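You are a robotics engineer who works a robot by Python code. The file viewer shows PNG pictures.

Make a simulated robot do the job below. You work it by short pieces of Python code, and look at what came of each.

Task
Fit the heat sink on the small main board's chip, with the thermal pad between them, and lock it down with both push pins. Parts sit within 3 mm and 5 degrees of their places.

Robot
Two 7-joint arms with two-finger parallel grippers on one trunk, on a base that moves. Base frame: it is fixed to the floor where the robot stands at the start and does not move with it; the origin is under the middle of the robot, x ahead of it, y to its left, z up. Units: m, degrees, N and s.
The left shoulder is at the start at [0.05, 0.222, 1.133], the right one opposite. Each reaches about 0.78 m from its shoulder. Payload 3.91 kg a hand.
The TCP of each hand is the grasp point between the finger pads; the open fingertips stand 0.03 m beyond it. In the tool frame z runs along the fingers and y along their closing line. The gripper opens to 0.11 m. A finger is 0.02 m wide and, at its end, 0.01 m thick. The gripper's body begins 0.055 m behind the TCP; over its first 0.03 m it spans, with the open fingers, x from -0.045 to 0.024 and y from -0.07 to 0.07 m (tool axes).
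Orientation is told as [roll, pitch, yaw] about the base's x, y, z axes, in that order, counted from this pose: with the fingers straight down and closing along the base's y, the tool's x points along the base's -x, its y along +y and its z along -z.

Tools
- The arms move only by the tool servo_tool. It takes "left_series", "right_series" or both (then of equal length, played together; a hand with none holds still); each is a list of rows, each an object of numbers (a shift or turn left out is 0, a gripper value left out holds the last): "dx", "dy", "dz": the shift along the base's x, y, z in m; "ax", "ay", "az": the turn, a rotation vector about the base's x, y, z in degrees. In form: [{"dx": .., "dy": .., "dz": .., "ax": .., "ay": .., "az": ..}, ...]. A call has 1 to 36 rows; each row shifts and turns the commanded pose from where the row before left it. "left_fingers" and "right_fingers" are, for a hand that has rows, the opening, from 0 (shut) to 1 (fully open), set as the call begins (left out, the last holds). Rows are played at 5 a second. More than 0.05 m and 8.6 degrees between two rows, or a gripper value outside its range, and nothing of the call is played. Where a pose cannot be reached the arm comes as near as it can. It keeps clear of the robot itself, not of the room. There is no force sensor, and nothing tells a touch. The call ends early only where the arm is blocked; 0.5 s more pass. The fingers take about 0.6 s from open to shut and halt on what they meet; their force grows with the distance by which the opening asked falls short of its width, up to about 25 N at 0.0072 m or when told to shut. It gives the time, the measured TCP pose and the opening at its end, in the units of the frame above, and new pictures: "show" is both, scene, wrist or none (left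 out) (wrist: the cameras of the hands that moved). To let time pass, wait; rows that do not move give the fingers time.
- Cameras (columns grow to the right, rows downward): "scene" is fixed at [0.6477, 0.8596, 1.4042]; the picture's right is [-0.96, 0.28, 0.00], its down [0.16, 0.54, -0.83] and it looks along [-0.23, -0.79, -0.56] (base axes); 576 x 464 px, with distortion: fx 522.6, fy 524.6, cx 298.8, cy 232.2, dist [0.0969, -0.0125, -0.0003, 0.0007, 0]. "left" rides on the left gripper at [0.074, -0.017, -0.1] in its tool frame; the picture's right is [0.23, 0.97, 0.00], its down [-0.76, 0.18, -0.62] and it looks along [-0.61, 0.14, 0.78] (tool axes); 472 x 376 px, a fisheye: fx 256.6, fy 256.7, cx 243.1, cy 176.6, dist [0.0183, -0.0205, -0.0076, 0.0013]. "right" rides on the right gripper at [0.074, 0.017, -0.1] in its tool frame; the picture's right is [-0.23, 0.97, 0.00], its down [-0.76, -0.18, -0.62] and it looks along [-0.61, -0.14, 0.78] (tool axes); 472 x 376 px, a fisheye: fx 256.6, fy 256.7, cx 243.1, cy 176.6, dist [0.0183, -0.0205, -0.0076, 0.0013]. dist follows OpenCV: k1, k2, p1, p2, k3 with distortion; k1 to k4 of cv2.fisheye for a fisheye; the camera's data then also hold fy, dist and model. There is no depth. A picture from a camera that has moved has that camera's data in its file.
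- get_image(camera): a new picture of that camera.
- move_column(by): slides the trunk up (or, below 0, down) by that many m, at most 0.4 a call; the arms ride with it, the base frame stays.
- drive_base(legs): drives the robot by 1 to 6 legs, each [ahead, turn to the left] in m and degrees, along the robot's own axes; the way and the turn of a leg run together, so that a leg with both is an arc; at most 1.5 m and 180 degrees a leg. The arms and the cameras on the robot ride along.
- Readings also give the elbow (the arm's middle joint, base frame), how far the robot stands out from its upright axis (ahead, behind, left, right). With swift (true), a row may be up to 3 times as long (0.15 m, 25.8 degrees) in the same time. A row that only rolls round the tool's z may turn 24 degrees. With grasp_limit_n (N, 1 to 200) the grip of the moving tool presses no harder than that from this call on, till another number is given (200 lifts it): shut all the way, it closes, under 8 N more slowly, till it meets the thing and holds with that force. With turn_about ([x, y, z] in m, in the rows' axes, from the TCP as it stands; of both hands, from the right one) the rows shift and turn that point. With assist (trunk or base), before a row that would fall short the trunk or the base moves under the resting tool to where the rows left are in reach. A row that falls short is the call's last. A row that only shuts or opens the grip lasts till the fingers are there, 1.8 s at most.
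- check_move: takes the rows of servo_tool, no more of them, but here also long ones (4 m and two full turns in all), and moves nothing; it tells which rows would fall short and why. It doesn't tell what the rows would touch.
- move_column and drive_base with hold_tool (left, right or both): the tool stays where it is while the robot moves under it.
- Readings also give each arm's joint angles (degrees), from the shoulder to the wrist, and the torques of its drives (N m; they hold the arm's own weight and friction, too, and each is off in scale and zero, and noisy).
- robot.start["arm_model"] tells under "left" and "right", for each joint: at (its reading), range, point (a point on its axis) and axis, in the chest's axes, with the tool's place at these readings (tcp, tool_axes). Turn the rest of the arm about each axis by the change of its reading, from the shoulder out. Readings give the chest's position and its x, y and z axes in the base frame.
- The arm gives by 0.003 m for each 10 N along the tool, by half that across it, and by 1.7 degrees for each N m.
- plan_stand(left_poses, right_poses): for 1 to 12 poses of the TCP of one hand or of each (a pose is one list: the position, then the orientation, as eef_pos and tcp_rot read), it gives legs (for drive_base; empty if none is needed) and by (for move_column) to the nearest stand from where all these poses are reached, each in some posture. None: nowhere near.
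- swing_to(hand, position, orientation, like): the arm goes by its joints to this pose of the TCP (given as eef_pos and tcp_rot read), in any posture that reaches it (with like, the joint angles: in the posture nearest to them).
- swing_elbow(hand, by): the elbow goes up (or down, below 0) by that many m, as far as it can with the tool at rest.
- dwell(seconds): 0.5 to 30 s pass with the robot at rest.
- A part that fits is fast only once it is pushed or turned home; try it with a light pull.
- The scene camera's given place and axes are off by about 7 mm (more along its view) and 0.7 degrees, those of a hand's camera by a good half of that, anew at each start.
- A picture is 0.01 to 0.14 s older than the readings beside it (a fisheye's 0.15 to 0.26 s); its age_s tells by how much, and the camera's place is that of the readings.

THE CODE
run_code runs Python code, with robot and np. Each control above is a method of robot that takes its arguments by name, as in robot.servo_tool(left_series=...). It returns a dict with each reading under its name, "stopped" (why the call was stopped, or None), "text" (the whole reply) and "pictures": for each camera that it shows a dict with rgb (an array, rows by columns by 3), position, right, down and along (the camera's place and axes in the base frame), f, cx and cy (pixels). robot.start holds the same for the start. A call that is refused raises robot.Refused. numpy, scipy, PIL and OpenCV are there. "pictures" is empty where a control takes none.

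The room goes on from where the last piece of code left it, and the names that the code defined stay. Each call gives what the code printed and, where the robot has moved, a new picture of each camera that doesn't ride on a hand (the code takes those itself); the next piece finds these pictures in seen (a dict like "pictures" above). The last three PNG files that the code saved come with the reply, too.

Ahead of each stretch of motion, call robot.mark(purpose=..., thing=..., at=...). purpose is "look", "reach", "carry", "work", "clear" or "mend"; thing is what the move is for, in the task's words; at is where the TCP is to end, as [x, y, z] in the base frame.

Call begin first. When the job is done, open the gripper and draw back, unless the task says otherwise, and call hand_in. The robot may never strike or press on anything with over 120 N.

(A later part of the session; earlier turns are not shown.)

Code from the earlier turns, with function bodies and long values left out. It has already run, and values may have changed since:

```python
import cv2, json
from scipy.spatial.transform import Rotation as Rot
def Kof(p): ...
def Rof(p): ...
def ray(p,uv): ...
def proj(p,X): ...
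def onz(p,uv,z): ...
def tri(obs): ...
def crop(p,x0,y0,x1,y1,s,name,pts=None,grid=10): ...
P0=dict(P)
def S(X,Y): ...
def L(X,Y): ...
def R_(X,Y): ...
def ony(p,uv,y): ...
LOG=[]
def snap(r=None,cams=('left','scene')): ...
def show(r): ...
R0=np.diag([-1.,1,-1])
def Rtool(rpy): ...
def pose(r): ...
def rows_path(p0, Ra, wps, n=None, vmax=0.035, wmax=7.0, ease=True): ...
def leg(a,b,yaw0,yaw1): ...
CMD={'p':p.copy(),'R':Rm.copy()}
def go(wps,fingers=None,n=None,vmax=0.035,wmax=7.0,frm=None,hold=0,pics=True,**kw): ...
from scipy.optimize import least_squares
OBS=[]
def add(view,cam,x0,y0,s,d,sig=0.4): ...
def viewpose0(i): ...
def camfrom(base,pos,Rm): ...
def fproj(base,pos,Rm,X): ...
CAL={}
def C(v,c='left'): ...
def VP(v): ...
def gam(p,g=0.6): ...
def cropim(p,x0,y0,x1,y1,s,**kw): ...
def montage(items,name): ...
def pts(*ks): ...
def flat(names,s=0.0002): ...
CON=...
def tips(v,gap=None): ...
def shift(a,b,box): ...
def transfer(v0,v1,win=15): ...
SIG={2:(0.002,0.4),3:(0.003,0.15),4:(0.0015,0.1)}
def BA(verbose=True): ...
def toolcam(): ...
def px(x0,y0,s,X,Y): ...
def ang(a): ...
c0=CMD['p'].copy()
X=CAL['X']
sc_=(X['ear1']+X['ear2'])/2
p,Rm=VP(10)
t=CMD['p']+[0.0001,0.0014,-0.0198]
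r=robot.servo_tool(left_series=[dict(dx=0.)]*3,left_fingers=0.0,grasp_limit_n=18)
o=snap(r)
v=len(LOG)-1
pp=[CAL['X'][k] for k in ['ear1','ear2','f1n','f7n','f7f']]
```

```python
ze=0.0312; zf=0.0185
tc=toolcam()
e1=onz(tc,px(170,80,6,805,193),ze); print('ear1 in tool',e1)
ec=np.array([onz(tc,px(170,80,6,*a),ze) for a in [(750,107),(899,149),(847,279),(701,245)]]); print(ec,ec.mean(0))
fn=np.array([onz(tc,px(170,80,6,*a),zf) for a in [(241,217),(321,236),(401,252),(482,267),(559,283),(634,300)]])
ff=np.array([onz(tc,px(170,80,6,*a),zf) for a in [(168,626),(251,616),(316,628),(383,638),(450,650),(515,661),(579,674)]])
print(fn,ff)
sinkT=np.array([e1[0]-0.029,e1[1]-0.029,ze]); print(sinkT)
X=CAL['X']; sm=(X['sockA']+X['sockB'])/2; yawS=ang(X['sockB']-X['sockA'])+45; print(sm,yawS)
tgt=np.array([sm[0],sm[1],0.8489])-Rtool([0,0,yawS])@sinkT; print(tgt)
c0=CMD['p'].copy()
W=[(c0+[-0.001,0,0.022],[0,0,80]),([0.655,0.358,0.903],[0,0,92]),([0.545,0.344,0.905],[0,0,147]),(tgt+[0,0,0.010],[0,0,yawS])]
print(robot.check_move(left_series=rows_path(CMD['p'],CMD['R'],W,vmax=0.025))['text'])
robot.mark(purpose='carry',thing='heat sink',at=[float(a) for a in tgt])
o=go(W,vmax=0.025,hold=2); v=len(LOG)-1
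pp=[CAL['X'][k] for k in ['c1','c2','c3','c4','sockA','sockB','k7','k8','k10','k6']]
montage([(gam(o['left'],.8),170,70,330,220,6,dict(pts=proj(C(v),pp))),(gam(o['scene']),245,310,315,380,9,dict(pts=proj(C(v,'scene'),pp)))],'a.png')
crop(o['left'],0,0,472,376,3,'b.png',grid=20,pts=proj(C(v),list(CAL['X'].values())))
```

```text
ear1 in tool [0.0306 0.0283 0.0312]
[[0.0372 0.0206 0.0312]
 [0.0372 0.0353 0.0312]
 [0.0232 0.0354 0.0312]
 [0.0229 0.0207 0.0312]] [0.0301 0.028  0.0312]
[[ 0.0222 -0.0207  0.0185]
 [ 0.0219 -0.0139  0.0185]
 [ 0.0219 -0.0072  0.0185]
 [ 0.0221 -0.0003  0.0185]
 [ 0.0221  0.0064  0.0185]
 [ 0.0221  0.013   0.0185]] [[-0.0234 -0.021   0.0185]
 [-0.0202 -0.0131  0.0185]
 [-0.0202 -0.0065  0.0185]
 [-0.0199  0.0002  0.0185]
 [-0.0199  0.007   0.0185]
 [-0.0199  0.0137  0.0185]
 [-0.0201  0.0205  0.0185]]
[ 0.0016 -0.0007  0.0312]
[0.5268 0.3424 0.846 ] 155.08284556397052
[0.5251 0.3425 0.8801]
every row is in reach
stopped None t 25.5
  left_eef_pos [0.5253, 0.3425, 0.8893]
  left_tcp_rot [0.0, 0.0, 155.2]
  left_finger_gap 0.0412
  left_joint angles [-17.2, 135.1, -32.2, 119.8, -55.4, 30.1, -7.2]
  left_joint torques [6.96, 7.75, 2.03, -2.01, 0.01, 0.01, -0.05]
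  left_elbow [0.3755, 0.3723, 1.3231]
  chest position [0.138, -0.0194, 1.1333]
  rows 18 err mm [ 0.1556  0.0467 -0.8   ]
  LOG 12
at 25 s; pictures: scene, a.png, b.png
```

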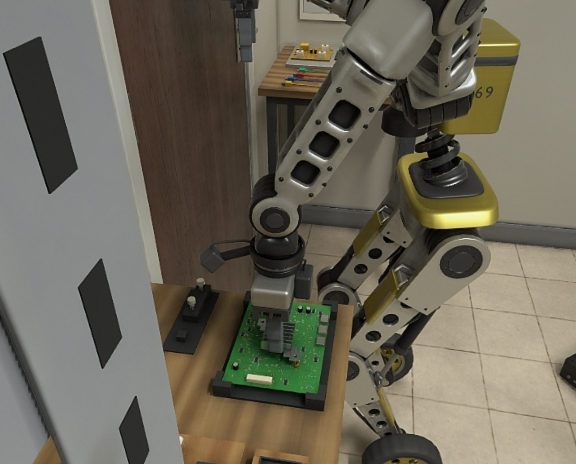

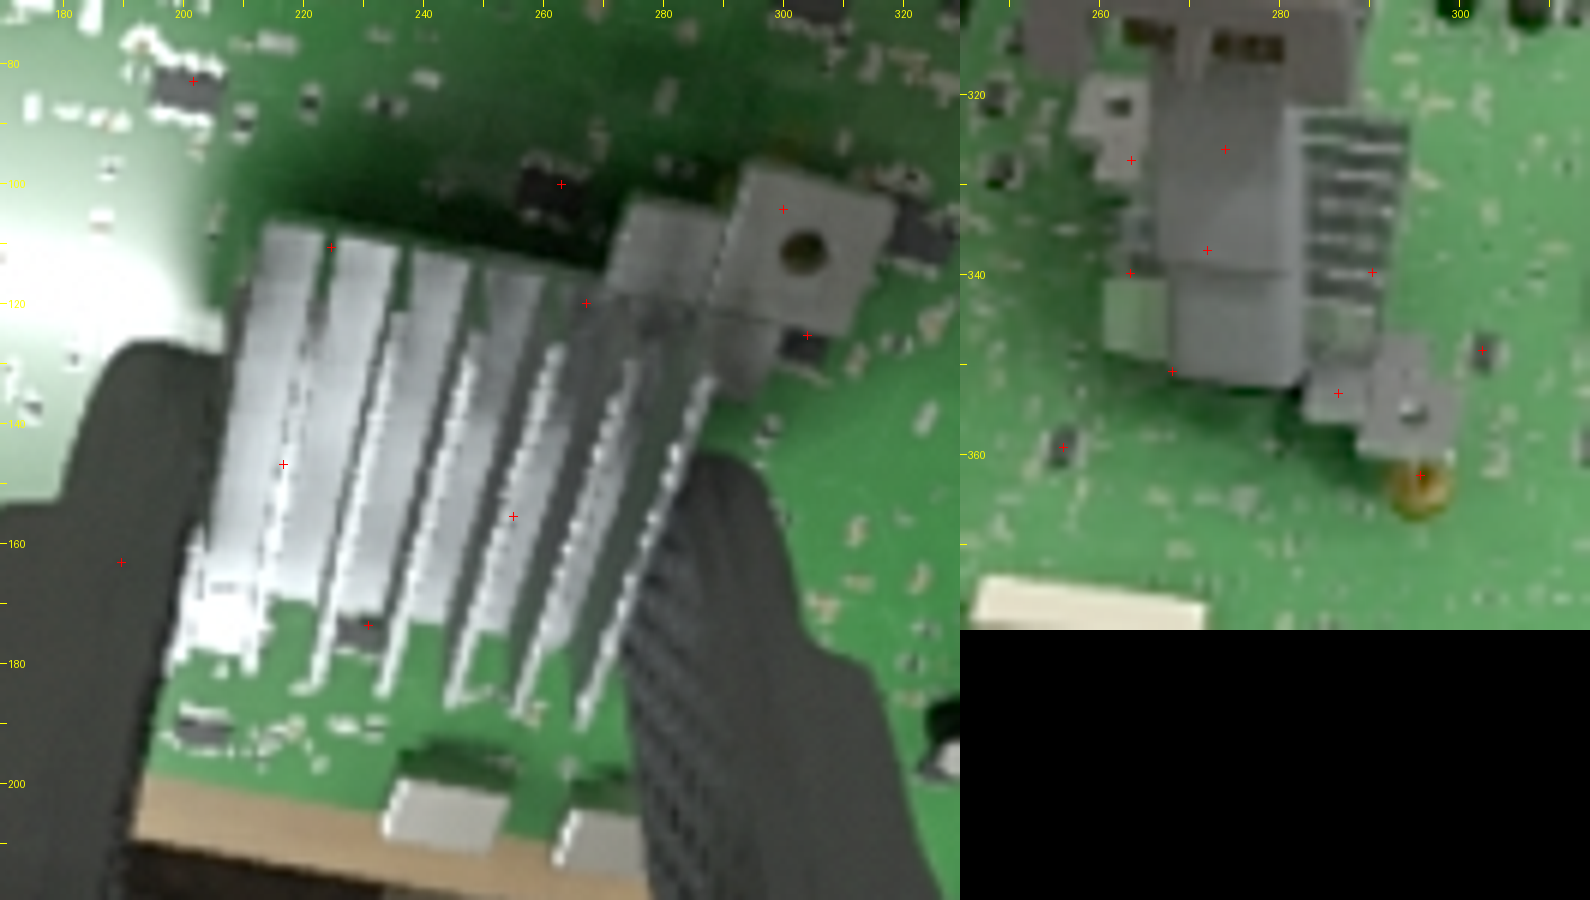

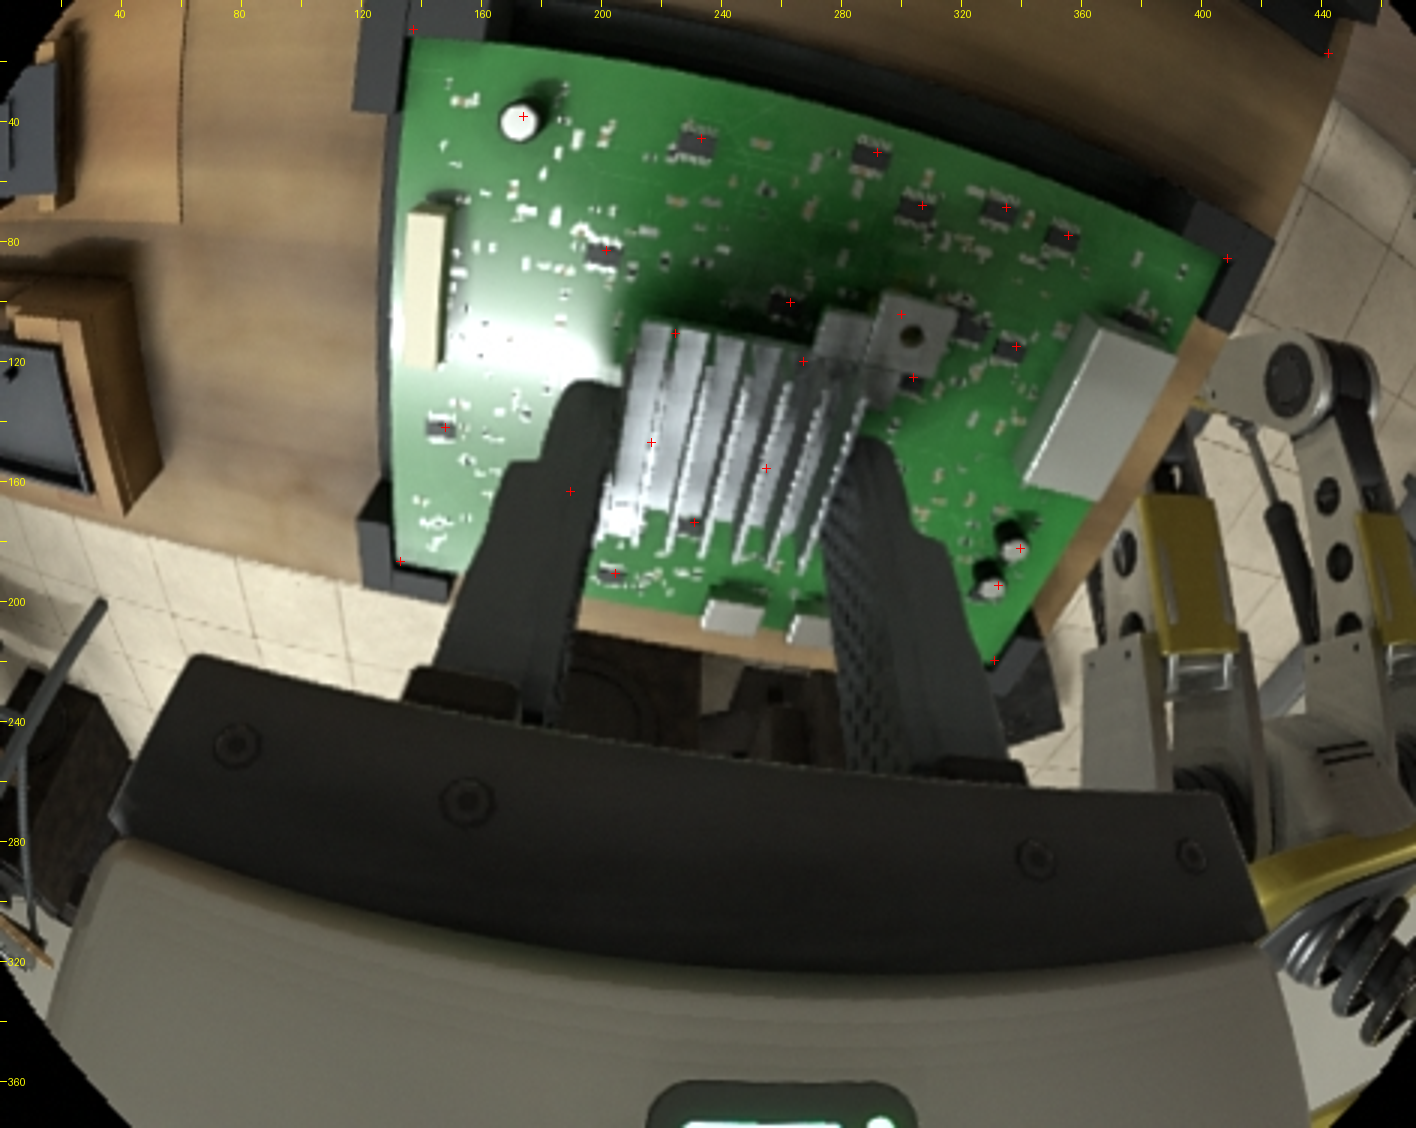

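```python
crop(gam(LOG[12]['left'],.7),115,0,275,205,7,'a.png')
crop(gam(LOG[12]['left'],.7),270,30,430,235,7,'b.png')
montage([(gam(LOG[12]['scene'],.8),252,312,276,336,24),(gam(LOG[12]['scene'],.8),282,345,306,371,24)],'c.png')
```

```text
at 25 s; pictures: a.png, b.png, c.png
```

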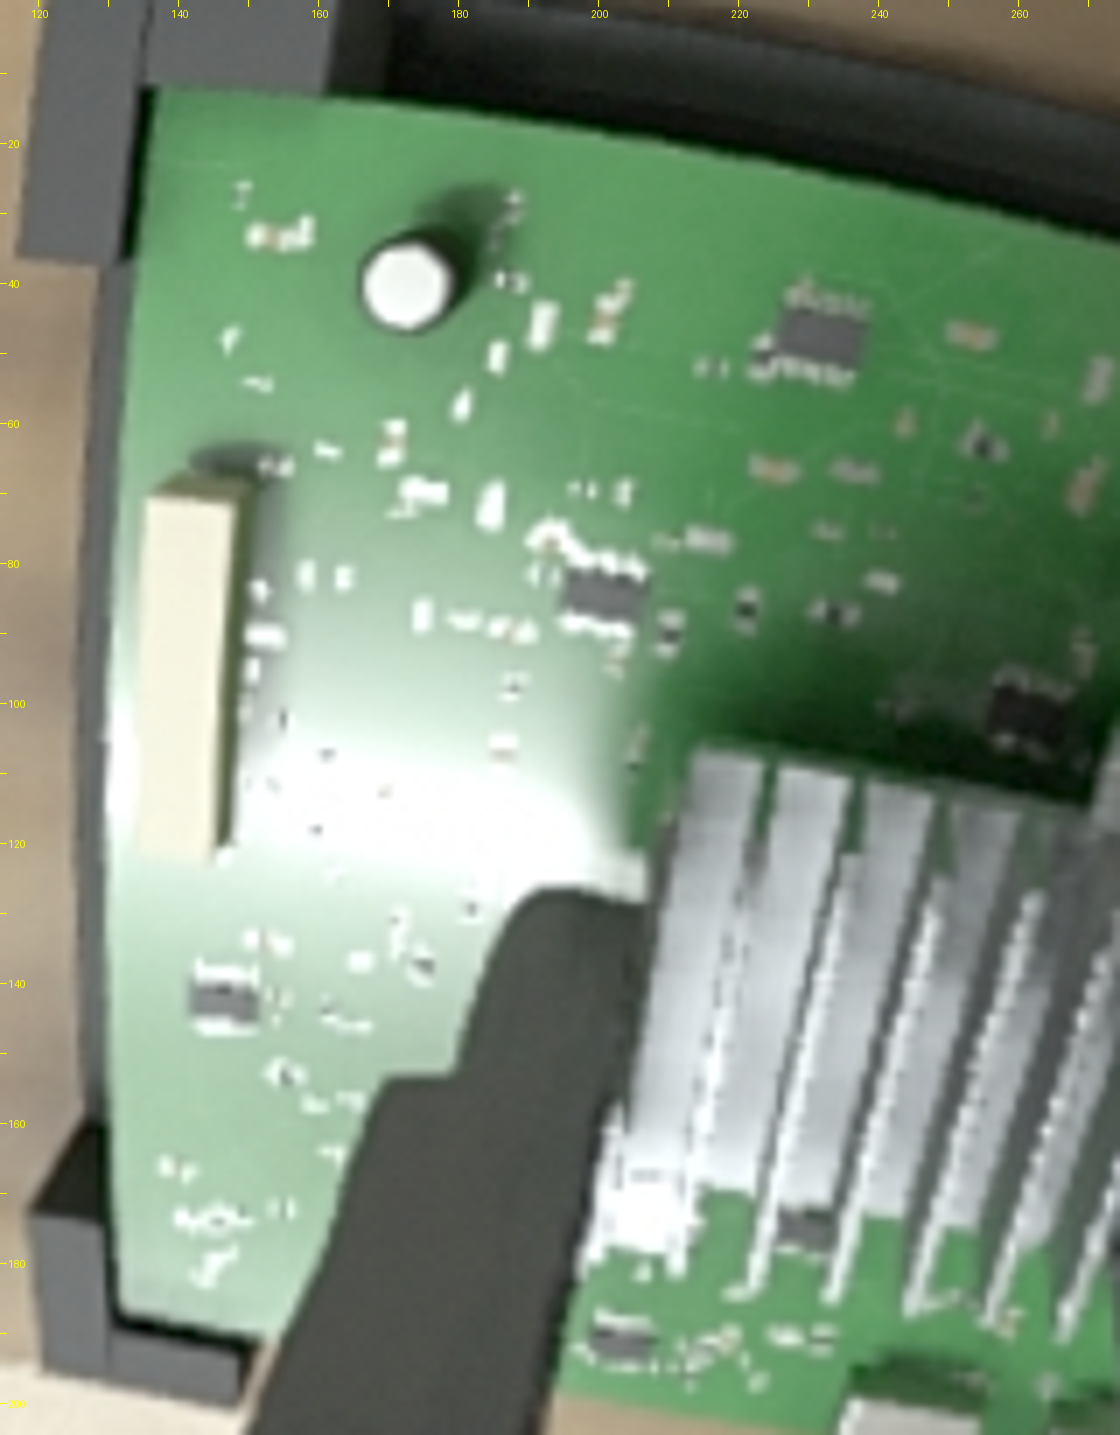

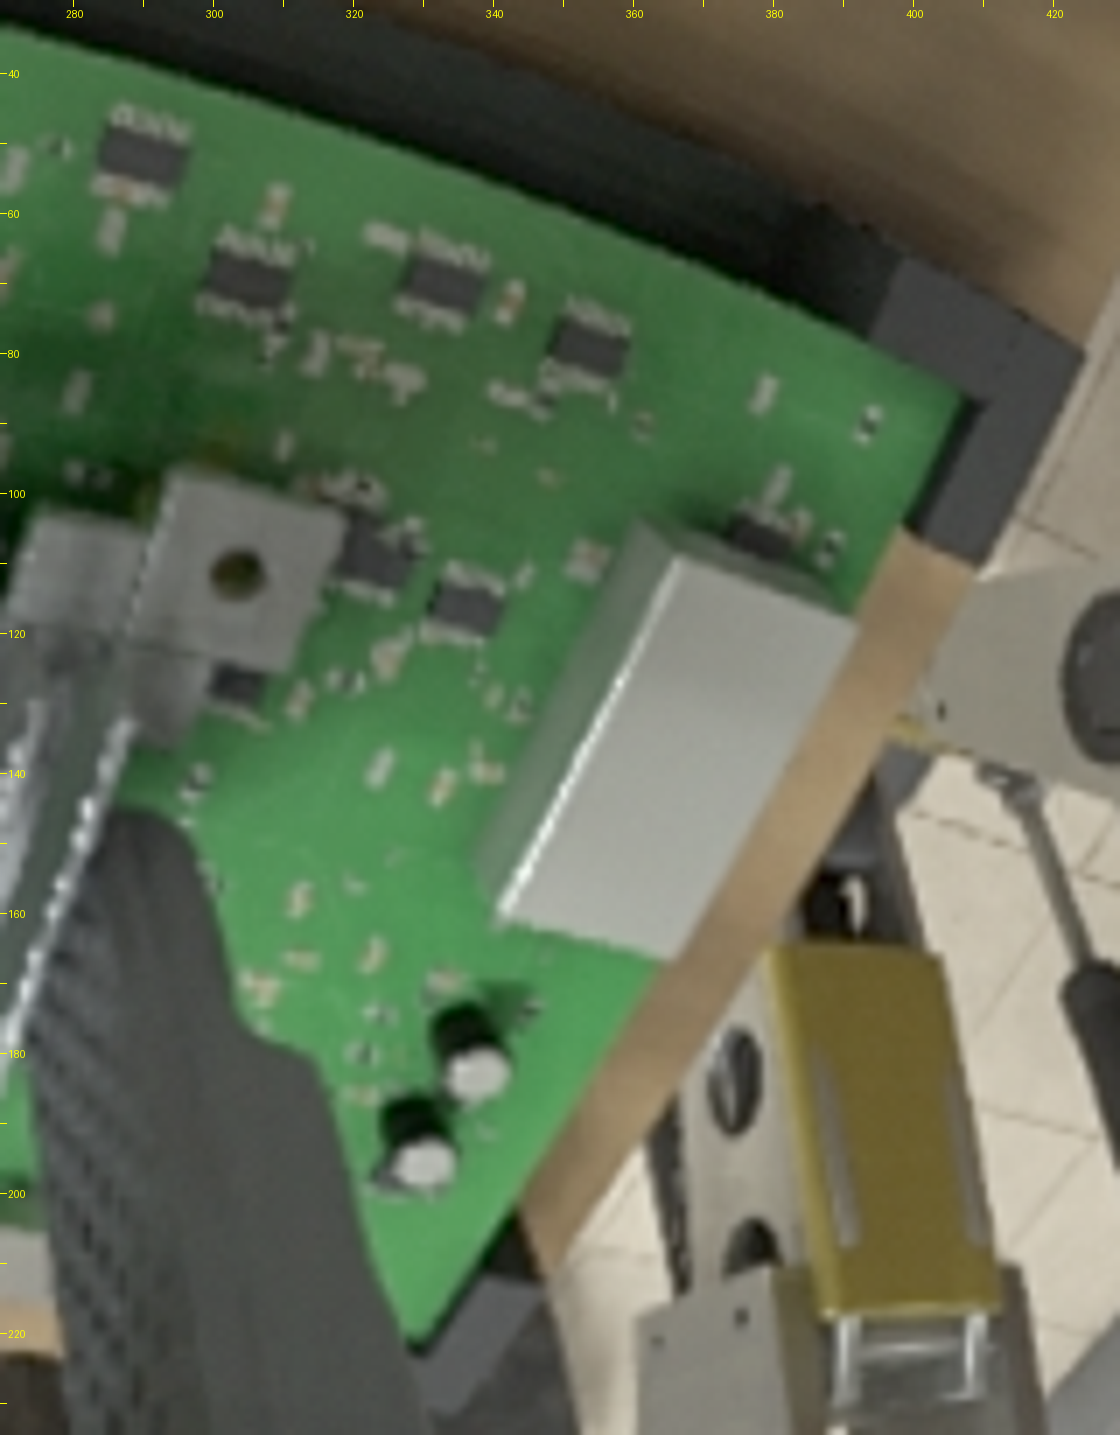

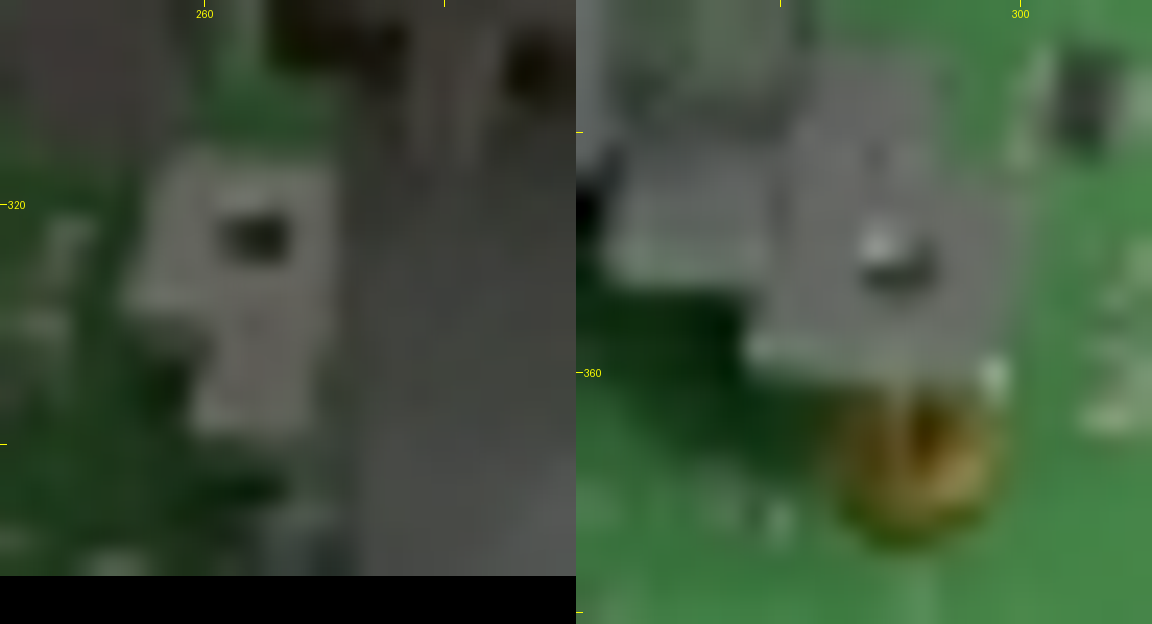

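```python
add(12,'left',115,0,7,dict(capC=(406,286),k5=(821,340),k6=(603,595),k7=(1028,712),k12=(223,1001),k11=(622,1340),bc4=(158,86),bc3=(120,1311)),sig=0.35)
add(12,'left',270,30,7,dict(k4=(143,158),k3=(247,281),k2=(441,286),k1=(588,347),k9=(465,606),capA=(477,1074),capB=(424,1163),bc1=(964,396),bc2=(413,1340),hA=(237,575)),sig=0.35)
add(12,'scene',252,312,24,dict(hA=(256,228)),sig=0.3)
add(9,'left',180,80,7,dict(sockA=(130,109)),sig=0.25)
add(8,'left',180,80,7,dict(sockA=(134,104)),sig=0.25)
SIG[12]=(0.0015,0.15); BA(); X=CAL['X']; pts('hA','sockA','sockB','k7','c1')
p,Rm=VP(12); print('TCP',p,Rot.from_matrix(Rm@R0).as_euler('xyz',degrees=True),'hA in tool',Rm.T@(X['hA']-p))
hB=onz(C(12,'scene'),px(282,345,24,897-576,258),X['hA'][2]); print('hB',hB,Rm.T@(hB-p))
print('dA',X['sockA']-X['hA'],'dB',X['sockB']-hB)
tc=toolcam(); zz=(Rm.T@(X['hA']-p))[2]; hAt=onz(tc,px(270,30,7,237,575),zz); print('by hand cam',hAt, X['sockA']-(p+Rm@hAt), X['sockB']-(p+Rm@(hAt-[0.058,0.058,0])))
```

```text
hand [ 5.29  0.14  3.71  0.07 -0.55 -0.08] sd [0.35 0.28 2.37 0.09 0.09 0.12]
scene [ 0.65 -0.67  4.26  0.48  0.29  0.09] sd [2.9  2.26 3.4  0.2  0.19 0.17]
tip [-0.55  1.03 -2.28] [0.14 0.14 2.39]
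dv [[-0.41 -0.16  0.45 -0.06  0.01  0.06]
 [ 0.63  0.49 -0.28  0.03  0.02  0.04]
 [-1.91 -0.13  0.73 -0.03  0.06 -0.32]
 [-0.43  0.14  3.43  0.    0.08  0.03]
 [-0.48  0.47 -0.27  0.04  0.04  0.  ]
 [-0.42  0.43 -0.7   0.04 -0.03  0.03]
 [ 0.   -0.    0.   -0.    0.    0.  ]
 [ 1.63 -0.41 -0.45 -0.07 -0.01  0.03]
 [-0.19 -0.46 -0.33  0.09  0.04 -0.17]
 [ 0.55 -0.2  -0.16  0.06 -0.1  -0.16]
 [-0.45  0.17  0.42  0.02  0.03 -0.09]
 [ 0.   -0.    0.    0.   -0.    0.  ]
 [ 0.68 -1.25  0.53  0.02 -0.04  0.12]]
(0, 'scene') rms 0.29 [('c2', [0.9, 0.3])]
(2, 'left') rms 0.33 [('c2', [0.6, 0.6]), ('f1n', [-0.4, 0.8])]
(1, 'left') rms 0.33 [('c2', [0.0, -0.9])]
(0, 'left') rms 0.36 []
(3, 'left') rms 0.35 [('c2', [0.3, 0.7])]
(4, 'left') rms 0.27 []
(5, 'left') rms 0.30 []
(7, 'left') rms 0.69 [('c2', [2.5, 1.4]), ('f7f', [0.6, 0.7])]
(8, 'left') rms 0.73 [('k12', [-0.7, 0.4]), ('c2', [-2.8, -0.3])]
(9, 'left') rms 4.01 [('k11', [-8.4, -0.9]), ('k12', [-9.5, 7.1]), ('c2', [-9.4, -2.3])]
(10, 'left') rms 0.20 []
(12, 'left') rms 0.35 [('bc2', [0.5, -0.7])]
(12, 'scene') rms 0.10 []
(0, 'left') rms 0.20 [('FT(1, -1)', [-0.0, -0.2])]
(0, 'left') rms 1.17 [('FT(-1, -1)', [-0.1, 1.2])]
(1, 'left') rms 1.73 [('FT(1, 1)', [-1.7, 0.4])]
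(1, 'left') rms 0.16 [('FT(-1, 1)', [-0.2, 0.0])]
(2, 'left') rms 0.08 [('FT(1, -1)', [0.0, 0.1])]
(2, 'left') rms 0.79 [('FT(1, 1)', [0.8, -0.1])]
(2, 'left') rms 0.39 [('FT(-1, 1)', [0.1, -0.4])]
(3, 'left') rms 0.67 [('FT(1, -1)', [0.7, 0.2])]
(3, 'left') rms 0.86 [('FT(1, 1)', [0.8, -0.4])]
(3, 'left') rms 0.51 [('FT(-1, 1)', [0.1, -0.5])]
(5, 'scene') rms 0.25 [('FT(-1, -1)', [-0.2, -0.0])]
(5, 'scene') rms 0.30 [('FT(1, -1)', [0.1, 0.3])]
(5, 'scene') rms 0.19 [('FT(-1, 1)', [0.1, 0.1])]
(7, 'scene') rms 0.67 [('FT(-1, -1)', [-0.6, -0.3])]
(7, 'scene') rms 0.85 [('FT(-1, 1)', [-0.8, -0.3])]
(7, 'left') rms 1.00 [('FT(1, 1)', [-1.0, -0.3])]
(7, 'left') rms 0.87 [('FT(1, -1)', [-0.3, 0.8])]
hA [0.5424 0.3029 0.8581] [0.6 0.6 2.5]
sockA [0.5409 0.3039 0.846 ] [0.5 0.5 2.5]
sockB [0.5126 0.3811 0.8459] [0.6 0.6 2.5]
k7 [0.5459 0.325  0.8424] [0.5 0.5 2.5]
c1 [0.5329 0.3247 0.8437] [0.5 0.6 2.5]
TCP [0.5266 0.3412 0.8896] [ -0.0736   0.0062 155.2652] hA in tool [0.0304 0.0283 0.0315]
hB [0.5133 0.3793 0.8581] [-0.028  -0.0289  0.0315]
dA [-0.0015  0.001  -0.0121] dB [-0.0006  0.0019 -0.0122]
by hand cam [0.0304 0.0283 0.0315] [-0.0015  0.001  -0.0121] [-0.0014  0.0013 -0.0123]
at 25 s; pictures: none, as the robot has not moved
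```

```python
OBS[:]=[o for o in OBS if not((o[0] in(8,9) and o[2] in('c2','k12','k11','k10')))]
def locate(v,src,names,win=15,sig=(0.0015,0.15),tol=1.0):
    # predict, refine by LK from view src, solve the pose alone
    A=cv2.cvtColor(LOG[src]['left']['rgb'],cv2.COLOR_RGB2GRAY);B=cv2.cvtColor(LOG[v]['left']['rgb'],cv2.COLOR_RGB2GRAY)
    ob=[o for o in OBS if o[0]==src and o[1]=='left' and o[2] in names]
    a=np.array([o[3] for o in ob],np.float32); XX=np.array([CAL['X'][o[2]] for o in ob])
    b0=(a+proj(C(v),XX)-proj(C(src),XX)).astype(np.float32)
    b,st,er=cv2.calcOpticalFlowPyrLK(A,B,a.reshape(-1,1,2),b0.reshape(-1,1,2).copy(),winSize=(win,win),maxLevel=1,flags=cv2.OPTFLOW_USE_INITIAL_FLOW); b=b[:,0]
    p0,Ra=viewpose0(v)
    def f(x):
        Rm=Rot.from_rotvec(np.radians(x[3:])).as_matrix()@Ra; p=p0+x[:3]*1e-3
        return np.concatenate([((fproj(P0['left'],p+Rm@CAL['T'],Rm@CAL['Rc'],XX)-b)/0.35).ravel(),x[:3]*1e-3/sig[0],x[3:]/sig[1]])
    s=least_squares(f,np.zeros(6),loss='cauchy',f_scale=2); e=np.linalg.norm(s.fun[:-6].reshape(-1,2),axis=1)*0.35
    for o,bb,ee in zip(ob,b,e):
        if ee<tol: OBS.append((v,'left',o[2],bb.astype(float),o[4]))
    SIG[v]=sig
    while len(CAL['V'])<=v: CAL['V'].append(viewpose0(len(CAL['V'])))
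    CAL['V'][v]=(p0+s.x[:3]*1e-3,Rot.from_rotvec(np.radians(s.x[3:])).as_matrix()@Ra)
    print('locate',s.x.round(2),{o[2]:round(float(ee),2) for o,ee in zip(ob,e)}); print('  TCP',CAL['V'][v][0],Rot.from_matrix(CAL['V'][v][1]@R0).as_euler('xyz',degrees=True))
BA(False)
BF=['k%d'%i for i in range(1,13)]+['capA','capB','capC','bc1','bc2','bc3','bc4']
t=CMD['p']+[-0.0014,0.0013,-0.007]
o=go([(t,[0,0,yawS-0.1])],n=3,hold=2); v=len(LOG)-1
locate(v,12,BF); X=CAL['X']; p,Rm=VP(v)
print('dA',X['sockA']-(p+Rm@hAt),'dB',X['sockB']-(p+Rm@(hAt-[0.058,0.058,0])))
pp=[CAL['X'][k] for k in ['sockA','sockB']]; pp+=[a+[0,0,(p+Rm@hAt)[2]-a[2]] for a in pp]
montage([(gam(o['left'],.6),270,80,330,140,10,dict(pts=proj(C(v),pp))),(gam(o['scene']),245,310,315,380,11,dict(pts=proj(C(v,'scene'),pp)))],'a.png')
```

```text
stopped None t 26.5
  left_eef_pos [0.5237, 0.3436, 0.8805]
  left_tcp_rot [0.0, 0.0, 155.2]
  left_finger_gap 0.0412
  left_joint angles [-18.8, 134.6, -32.3, 119.8, -56.4, 28.5, -6.6]
  left_joint torques [6.18, 8.46, 2.33, -1.44, -0.01, -0.13, 0.0]
  left_elbow [0.3785, 0.3746, 1.3172]
  chest position [0.138, -0.0194, 1.1333]
  rows 5 err mm [-0.0444 -0.1533 -2.6   ]
  LOG 13
locate [ 0.53 -0.82  1.68 -0.01  0.03  0.05] {'capC': 0.25, 'k5': 0.68, 'k6': 0.12, 'k7': 0.94, 'k12': 0.05, 'k11': 0.72, 'bc4': 0.38, 'bc3': 0.16, 'k4': 0.21, 'k3': 0.25, 'k2': 0.2, 'k1': 0.33, 'k9': 0.53, 'capA': 0.32, 'capB': 0.17, 'bc1': 0.77, 'bc2': 2.03}
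  TCP [0.5242 0.3432 0.8821] [  0.0022  -0.0015 155.1896]
dA [ 0.0008 -0.0008 -0.0049] dB [ 0.001  -0.0006 -0.005 ]
at 27 s; pictures: scene, a.png
```

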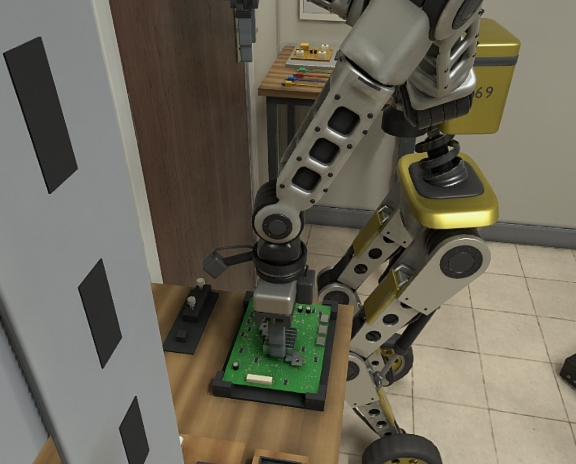

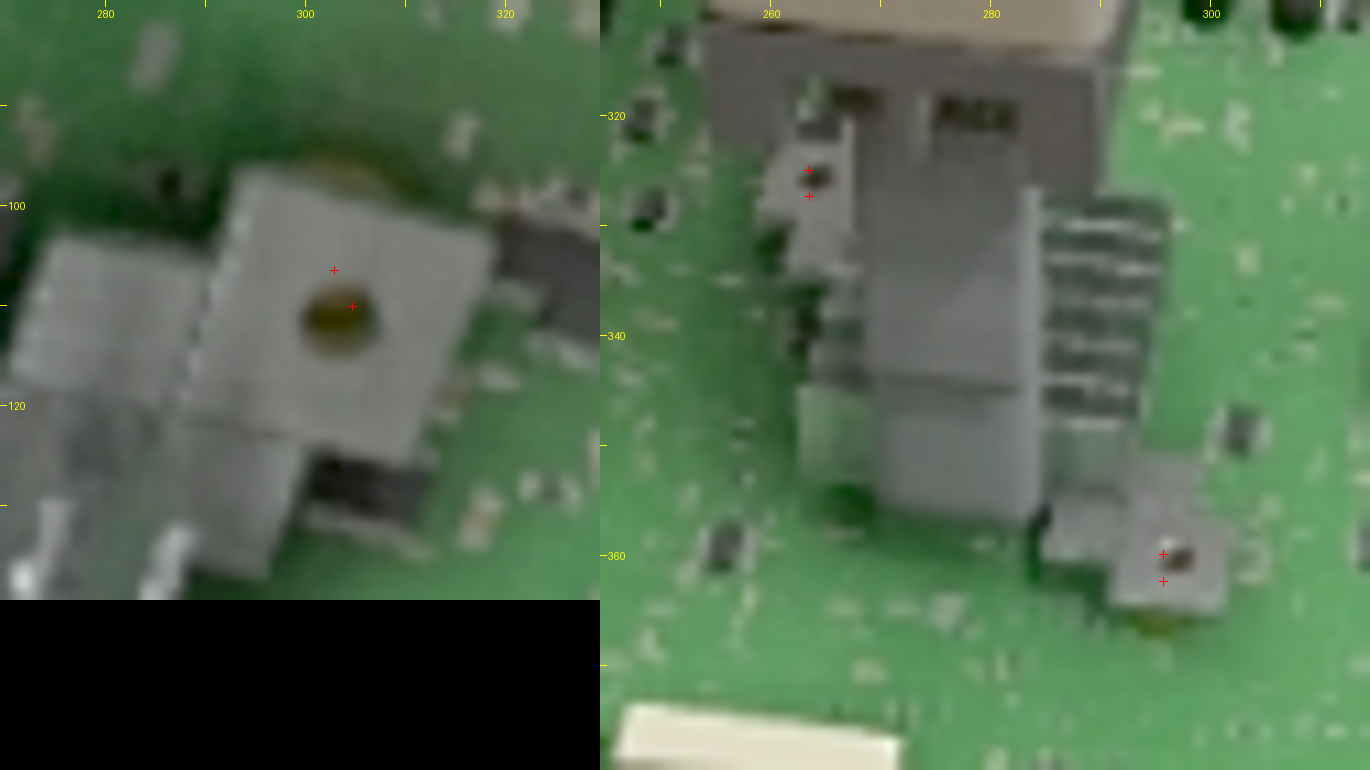

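```python
t=CMD['p']+[0.0008,-0.0006,-0.002]
o=go([(t,[0,0,yawS-0.1])],n=2,hold=2); v=len(LOG)-1
locate(v,13,BF); X=CAL['X']; p,Rm=VP(v)
print('dA',X['sockA']-(p+Rm@hAt),'dB',X['sockB']-(p+Rm@(hAt-[0.058,0.058,0])))
pp=[CAL['X'][k] for k in ['sockA','sockB']]; pp+=[a+[0,0,(p+Rm@hAt)[2]-a[2]] for a in pp]
montage([(gam(o['left'],.6),270,80,330,140,10,dict(pts=proj(C(v),pp))),(gam(o['scene']),245,310,315,380,11,dict(pts=proj(C(v,'scene'),pp)))],'a.png')
```

```text
stopped None t 27.4
  left_eef_pos [0.5255, 0.3423, 0.88]
  left_tcp_rot [0.0, 0.0, 155.2]
  left_finger_gap 0.0412
  left_joint angles [-19.1, 134.6, -32.0, 119.6, -56.4, 28.5, -6.4]
  left_joint torques [6.71, 8.24, 1.94, -1.43, 0.04, -0.11, 0.0]
  left_elbow [0.3781, 0.3751, 1.3166]
  chest position [0.1379, -0.0194, 1.1333]
  rows 4 err mm [ 0.9556 -0.8533 -1.1   ]
  LOG 14
locate [0.62 0.04 0.09 0.01 0.03 0.07] {'capC': 0.31, 'k5': 0.66, 'k6': 0.43, 'k7': 0.62, 'k12': 0.03, 'k11': 0.86, 'bc4': 0.51, 'bc3': 0.32, 'k4': 0.16, 'k3': 0.25, 'k2': 0.31, 'k1': 0.3, 'k9': 0.47, 'capA': 0.19, 'capB': 0.32, 'bc1': 0.62}
  TCP [0.5253 0.3425 0.8808] [ -0.0281  -0.0476 155.1733]
dA [-0.0003 -0.0001 -0.0035] dB [-0.0001  0.0001 -0.0036]
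at 27 s; pictures: scene, a.png
```

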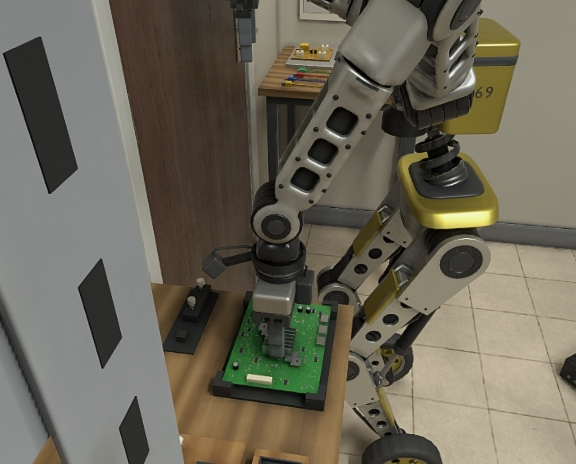

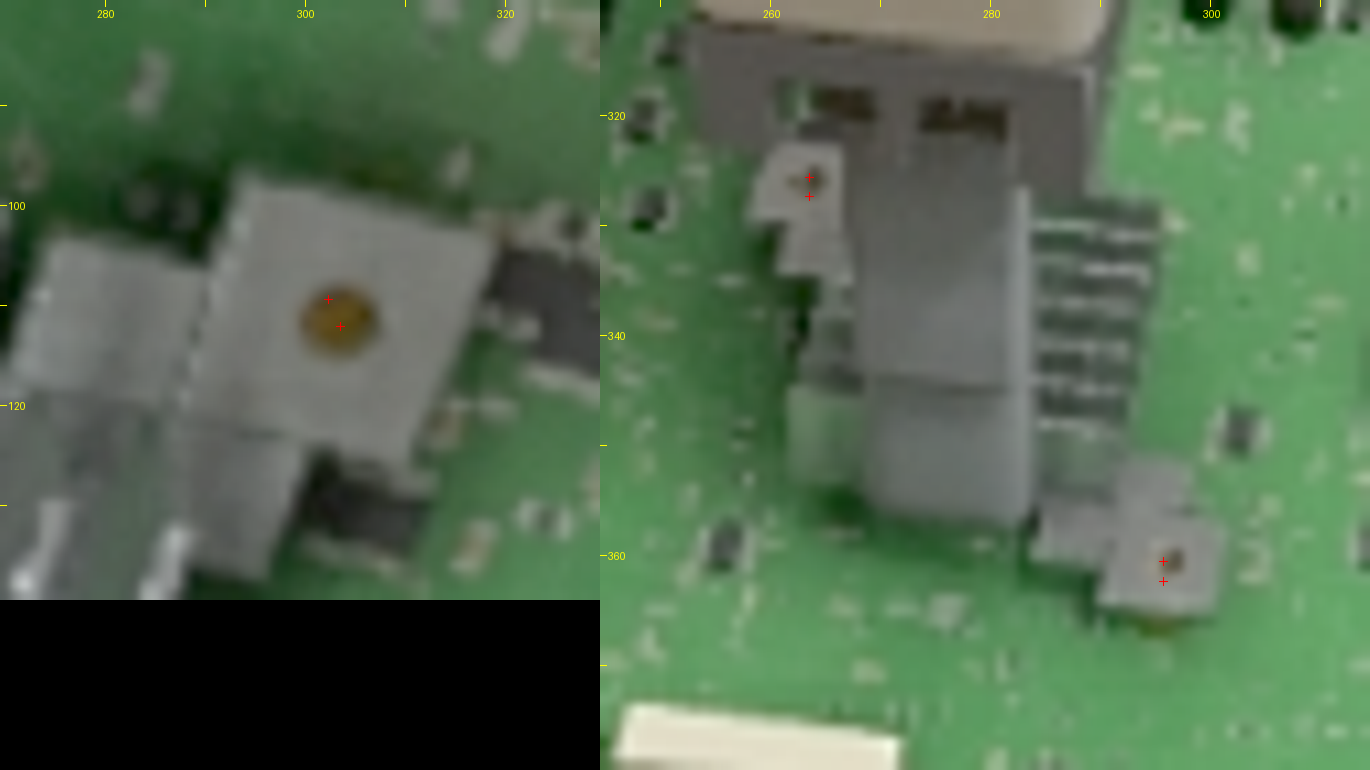

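```python
t=CMD['p']+[-0.0001,0.0,-0.0015]
o=go([(t,[0,0,yawS-0.1])],n=1,hold=2); v=len(LOG)-1
locate(v,14,BF); X=CAL['X']; p,Rm=VP(v)
print('dA',X['sockA']-(p+Rm@hAt),'dB',X['sockB']-(p+Rm@(hAt-[0.058,0.058,0])))
print('sink shift in hand',shift(LOG[14]['left'],o['left'],(292,102,314,122)))
pp=[CAL['X'][k] for k in ['sockA','sockB']]; pp+=[a+[0,0,(p+Rm@hAt)[2]-a[2]] for a in pp]
montage([(gam(o['left'],.6),270,80,330,140,10,dict(pts=proj(C(v),pp))),(gam(o['scene']),245,310,315,380,11,dict(pts=proj(C(v,'scene'),pp)))],'a.png')
```

```text
stopped None t 28.1
  left_eef_pos [0.5255, 0.3423, 0.88]
  left_tcp_rot [0.0, 0.0, 155.2]
  left_finger_gap 0.0412
  left_joint angles [-19.2, 134.6, -31.9, 119.5, -56.4, 28.5, -6.5]
  left_joint torques [6.01, 6.77, 1.84, -1.38, 0.04, -0.23, 0.0]
  left_elbow [0.3824, 0.3718, 1.3198]
  chest position [0.1376, -0.0196, 1.1334]
  rows 3 err mm [ 1.0556 -0.8533  0.4   ]
  LOG 15
locate [0.66 0.04 0.1  0.   0.04 0.08] {'capC': 0.32, 'k5': 0.56, 'k6': 0.31, 'k7': 0.63, 'k12': 0.04, 'k11': 0.85, 'bc4': 0.46, 'bc3': 0.35, 'k4': 0.07, 'k3': 0.27, 'k2': 0.26, 'k1': 0.34, 'k9': 0.4, 'capA': 0.25, 'capB': 0.4, 'bc1': 0.93}
  TCP [0.5253 0.3425 0.8807] [ -0.0181  -0.0412 155.1826]
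dA [-0.0003 -0.0001 -0.0035] dB [-0.0001  0.0001 -0.0036]
sink shift in hand [ 0.1034 -0.0501]
at 28 s; pictures: scene, a.png
```

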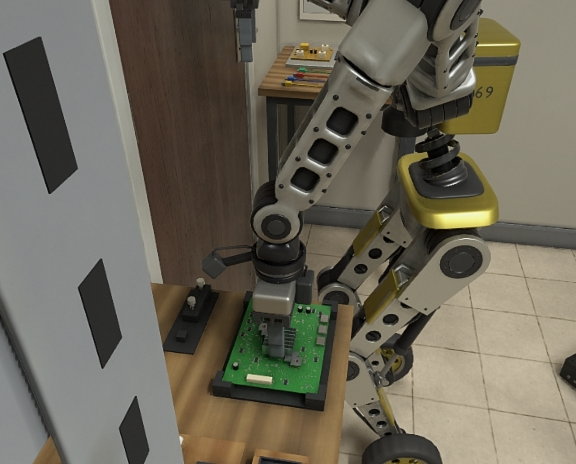

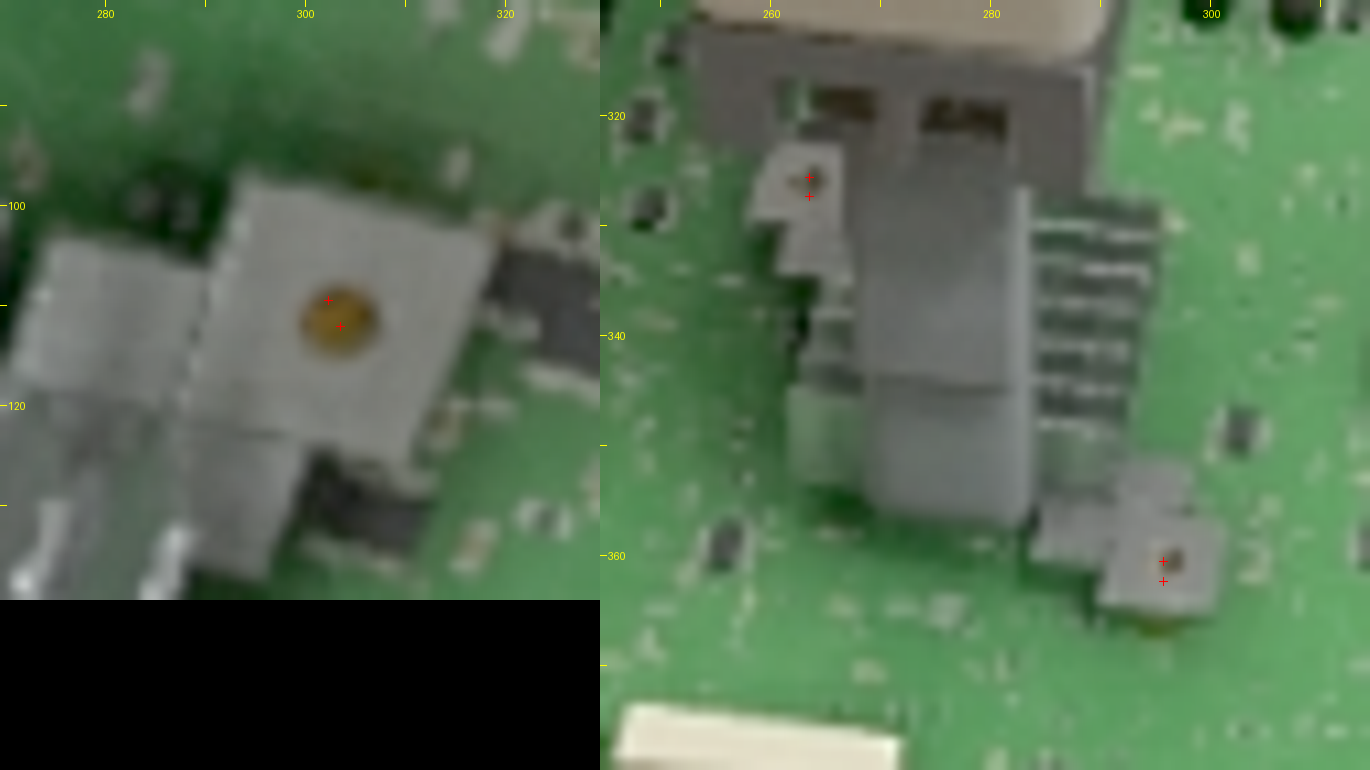

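```python
c0=CMD['p'].copy(); t=c0+[0.0,0,0.028]
robot.mark(purpose='clear',thing='heat sink',at=[float(a) for a in t])
rows=[dict(dx=0.)]*2+rows_path(CMD['p'],CMD['R'],[(t,[0,0,yawS-0.1])],n=4)+[dict(dx=0.)]
r=robot.servo_tool(left_series=rows,left_fingers=0.50); CMD['p']=t; show(r)
o=snap(r); v=len(LOG)-1; SIG[v]=(0.002,0.15)
pp=[CAL['X'][k] for k in ['sockA','sockB']]; pp=[a+[0,0,0.0035] for a in pp]
montage([(gam(o['left'],.7),170,70,330,190,6,dict(pts=proj(C(v),pp))),(gam(o['scene']),245,310,315,380,9,dict(pts=proj(C(v,'scene'),pp)))],'a.png')
crop(gam(o['left'],.8),110,0,430,230,4,'b.png',grid=20,pts=proj(C(v),[CAL['X'][k] for k in BF]))
def online(p,uv,xy):
    o_,d=ray(p,uv); t=((np.array(xy[:2])-o_[:2])@d[:2])/(d[:2]@d[:2]); return o_+t*d
for a in [(926,368),(1012,325),(1165,262)]: print(online(C(7),px(0,10,12,a[0]-800,a[1]),CAL['X']['pin2']))
for a in [(248,201),(250,228),(254,268)]: print(online(C(0,'scene'),px(150,265,6,*a),CAL['X']['pin2']))
print(CAL['X']['pin2'],CAL['X']['pin1'])
```

```text
stopped None t 29.9
  left_eef_pos [0.5253, 0.3434, 0.9056]
  left_tcp_rot [0.0, -0.1, 155.2]
  left_finger_gap 0.0552
  left_joint angles [-13.0, 136.2, -33.4, 120.6, -54.0, 33.0, -8.7]
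  left_joint torques [6.0, 8.23, 2.42, -2.15, 0.08, 0.01, -0.01]
  left_elbow [0.3585, 0.373, 1.3346]
  chest position [0.1379, -0.0194, 1.1333]
[0.6383 0.2276 0.8599]
[0.6382 0.2274 0.853 ]
[0.6382 0.2273 0.8401]
[0.638  0.2274 0.8612]
[0.6385 0.2274 0.8521]
[0.6389 0.2274 0.8382]
[0.6382 0.2274 0.8608] [0.6191 0.1871 0.8608]
at 30 s; pictures: scene, a.png, b.png
```

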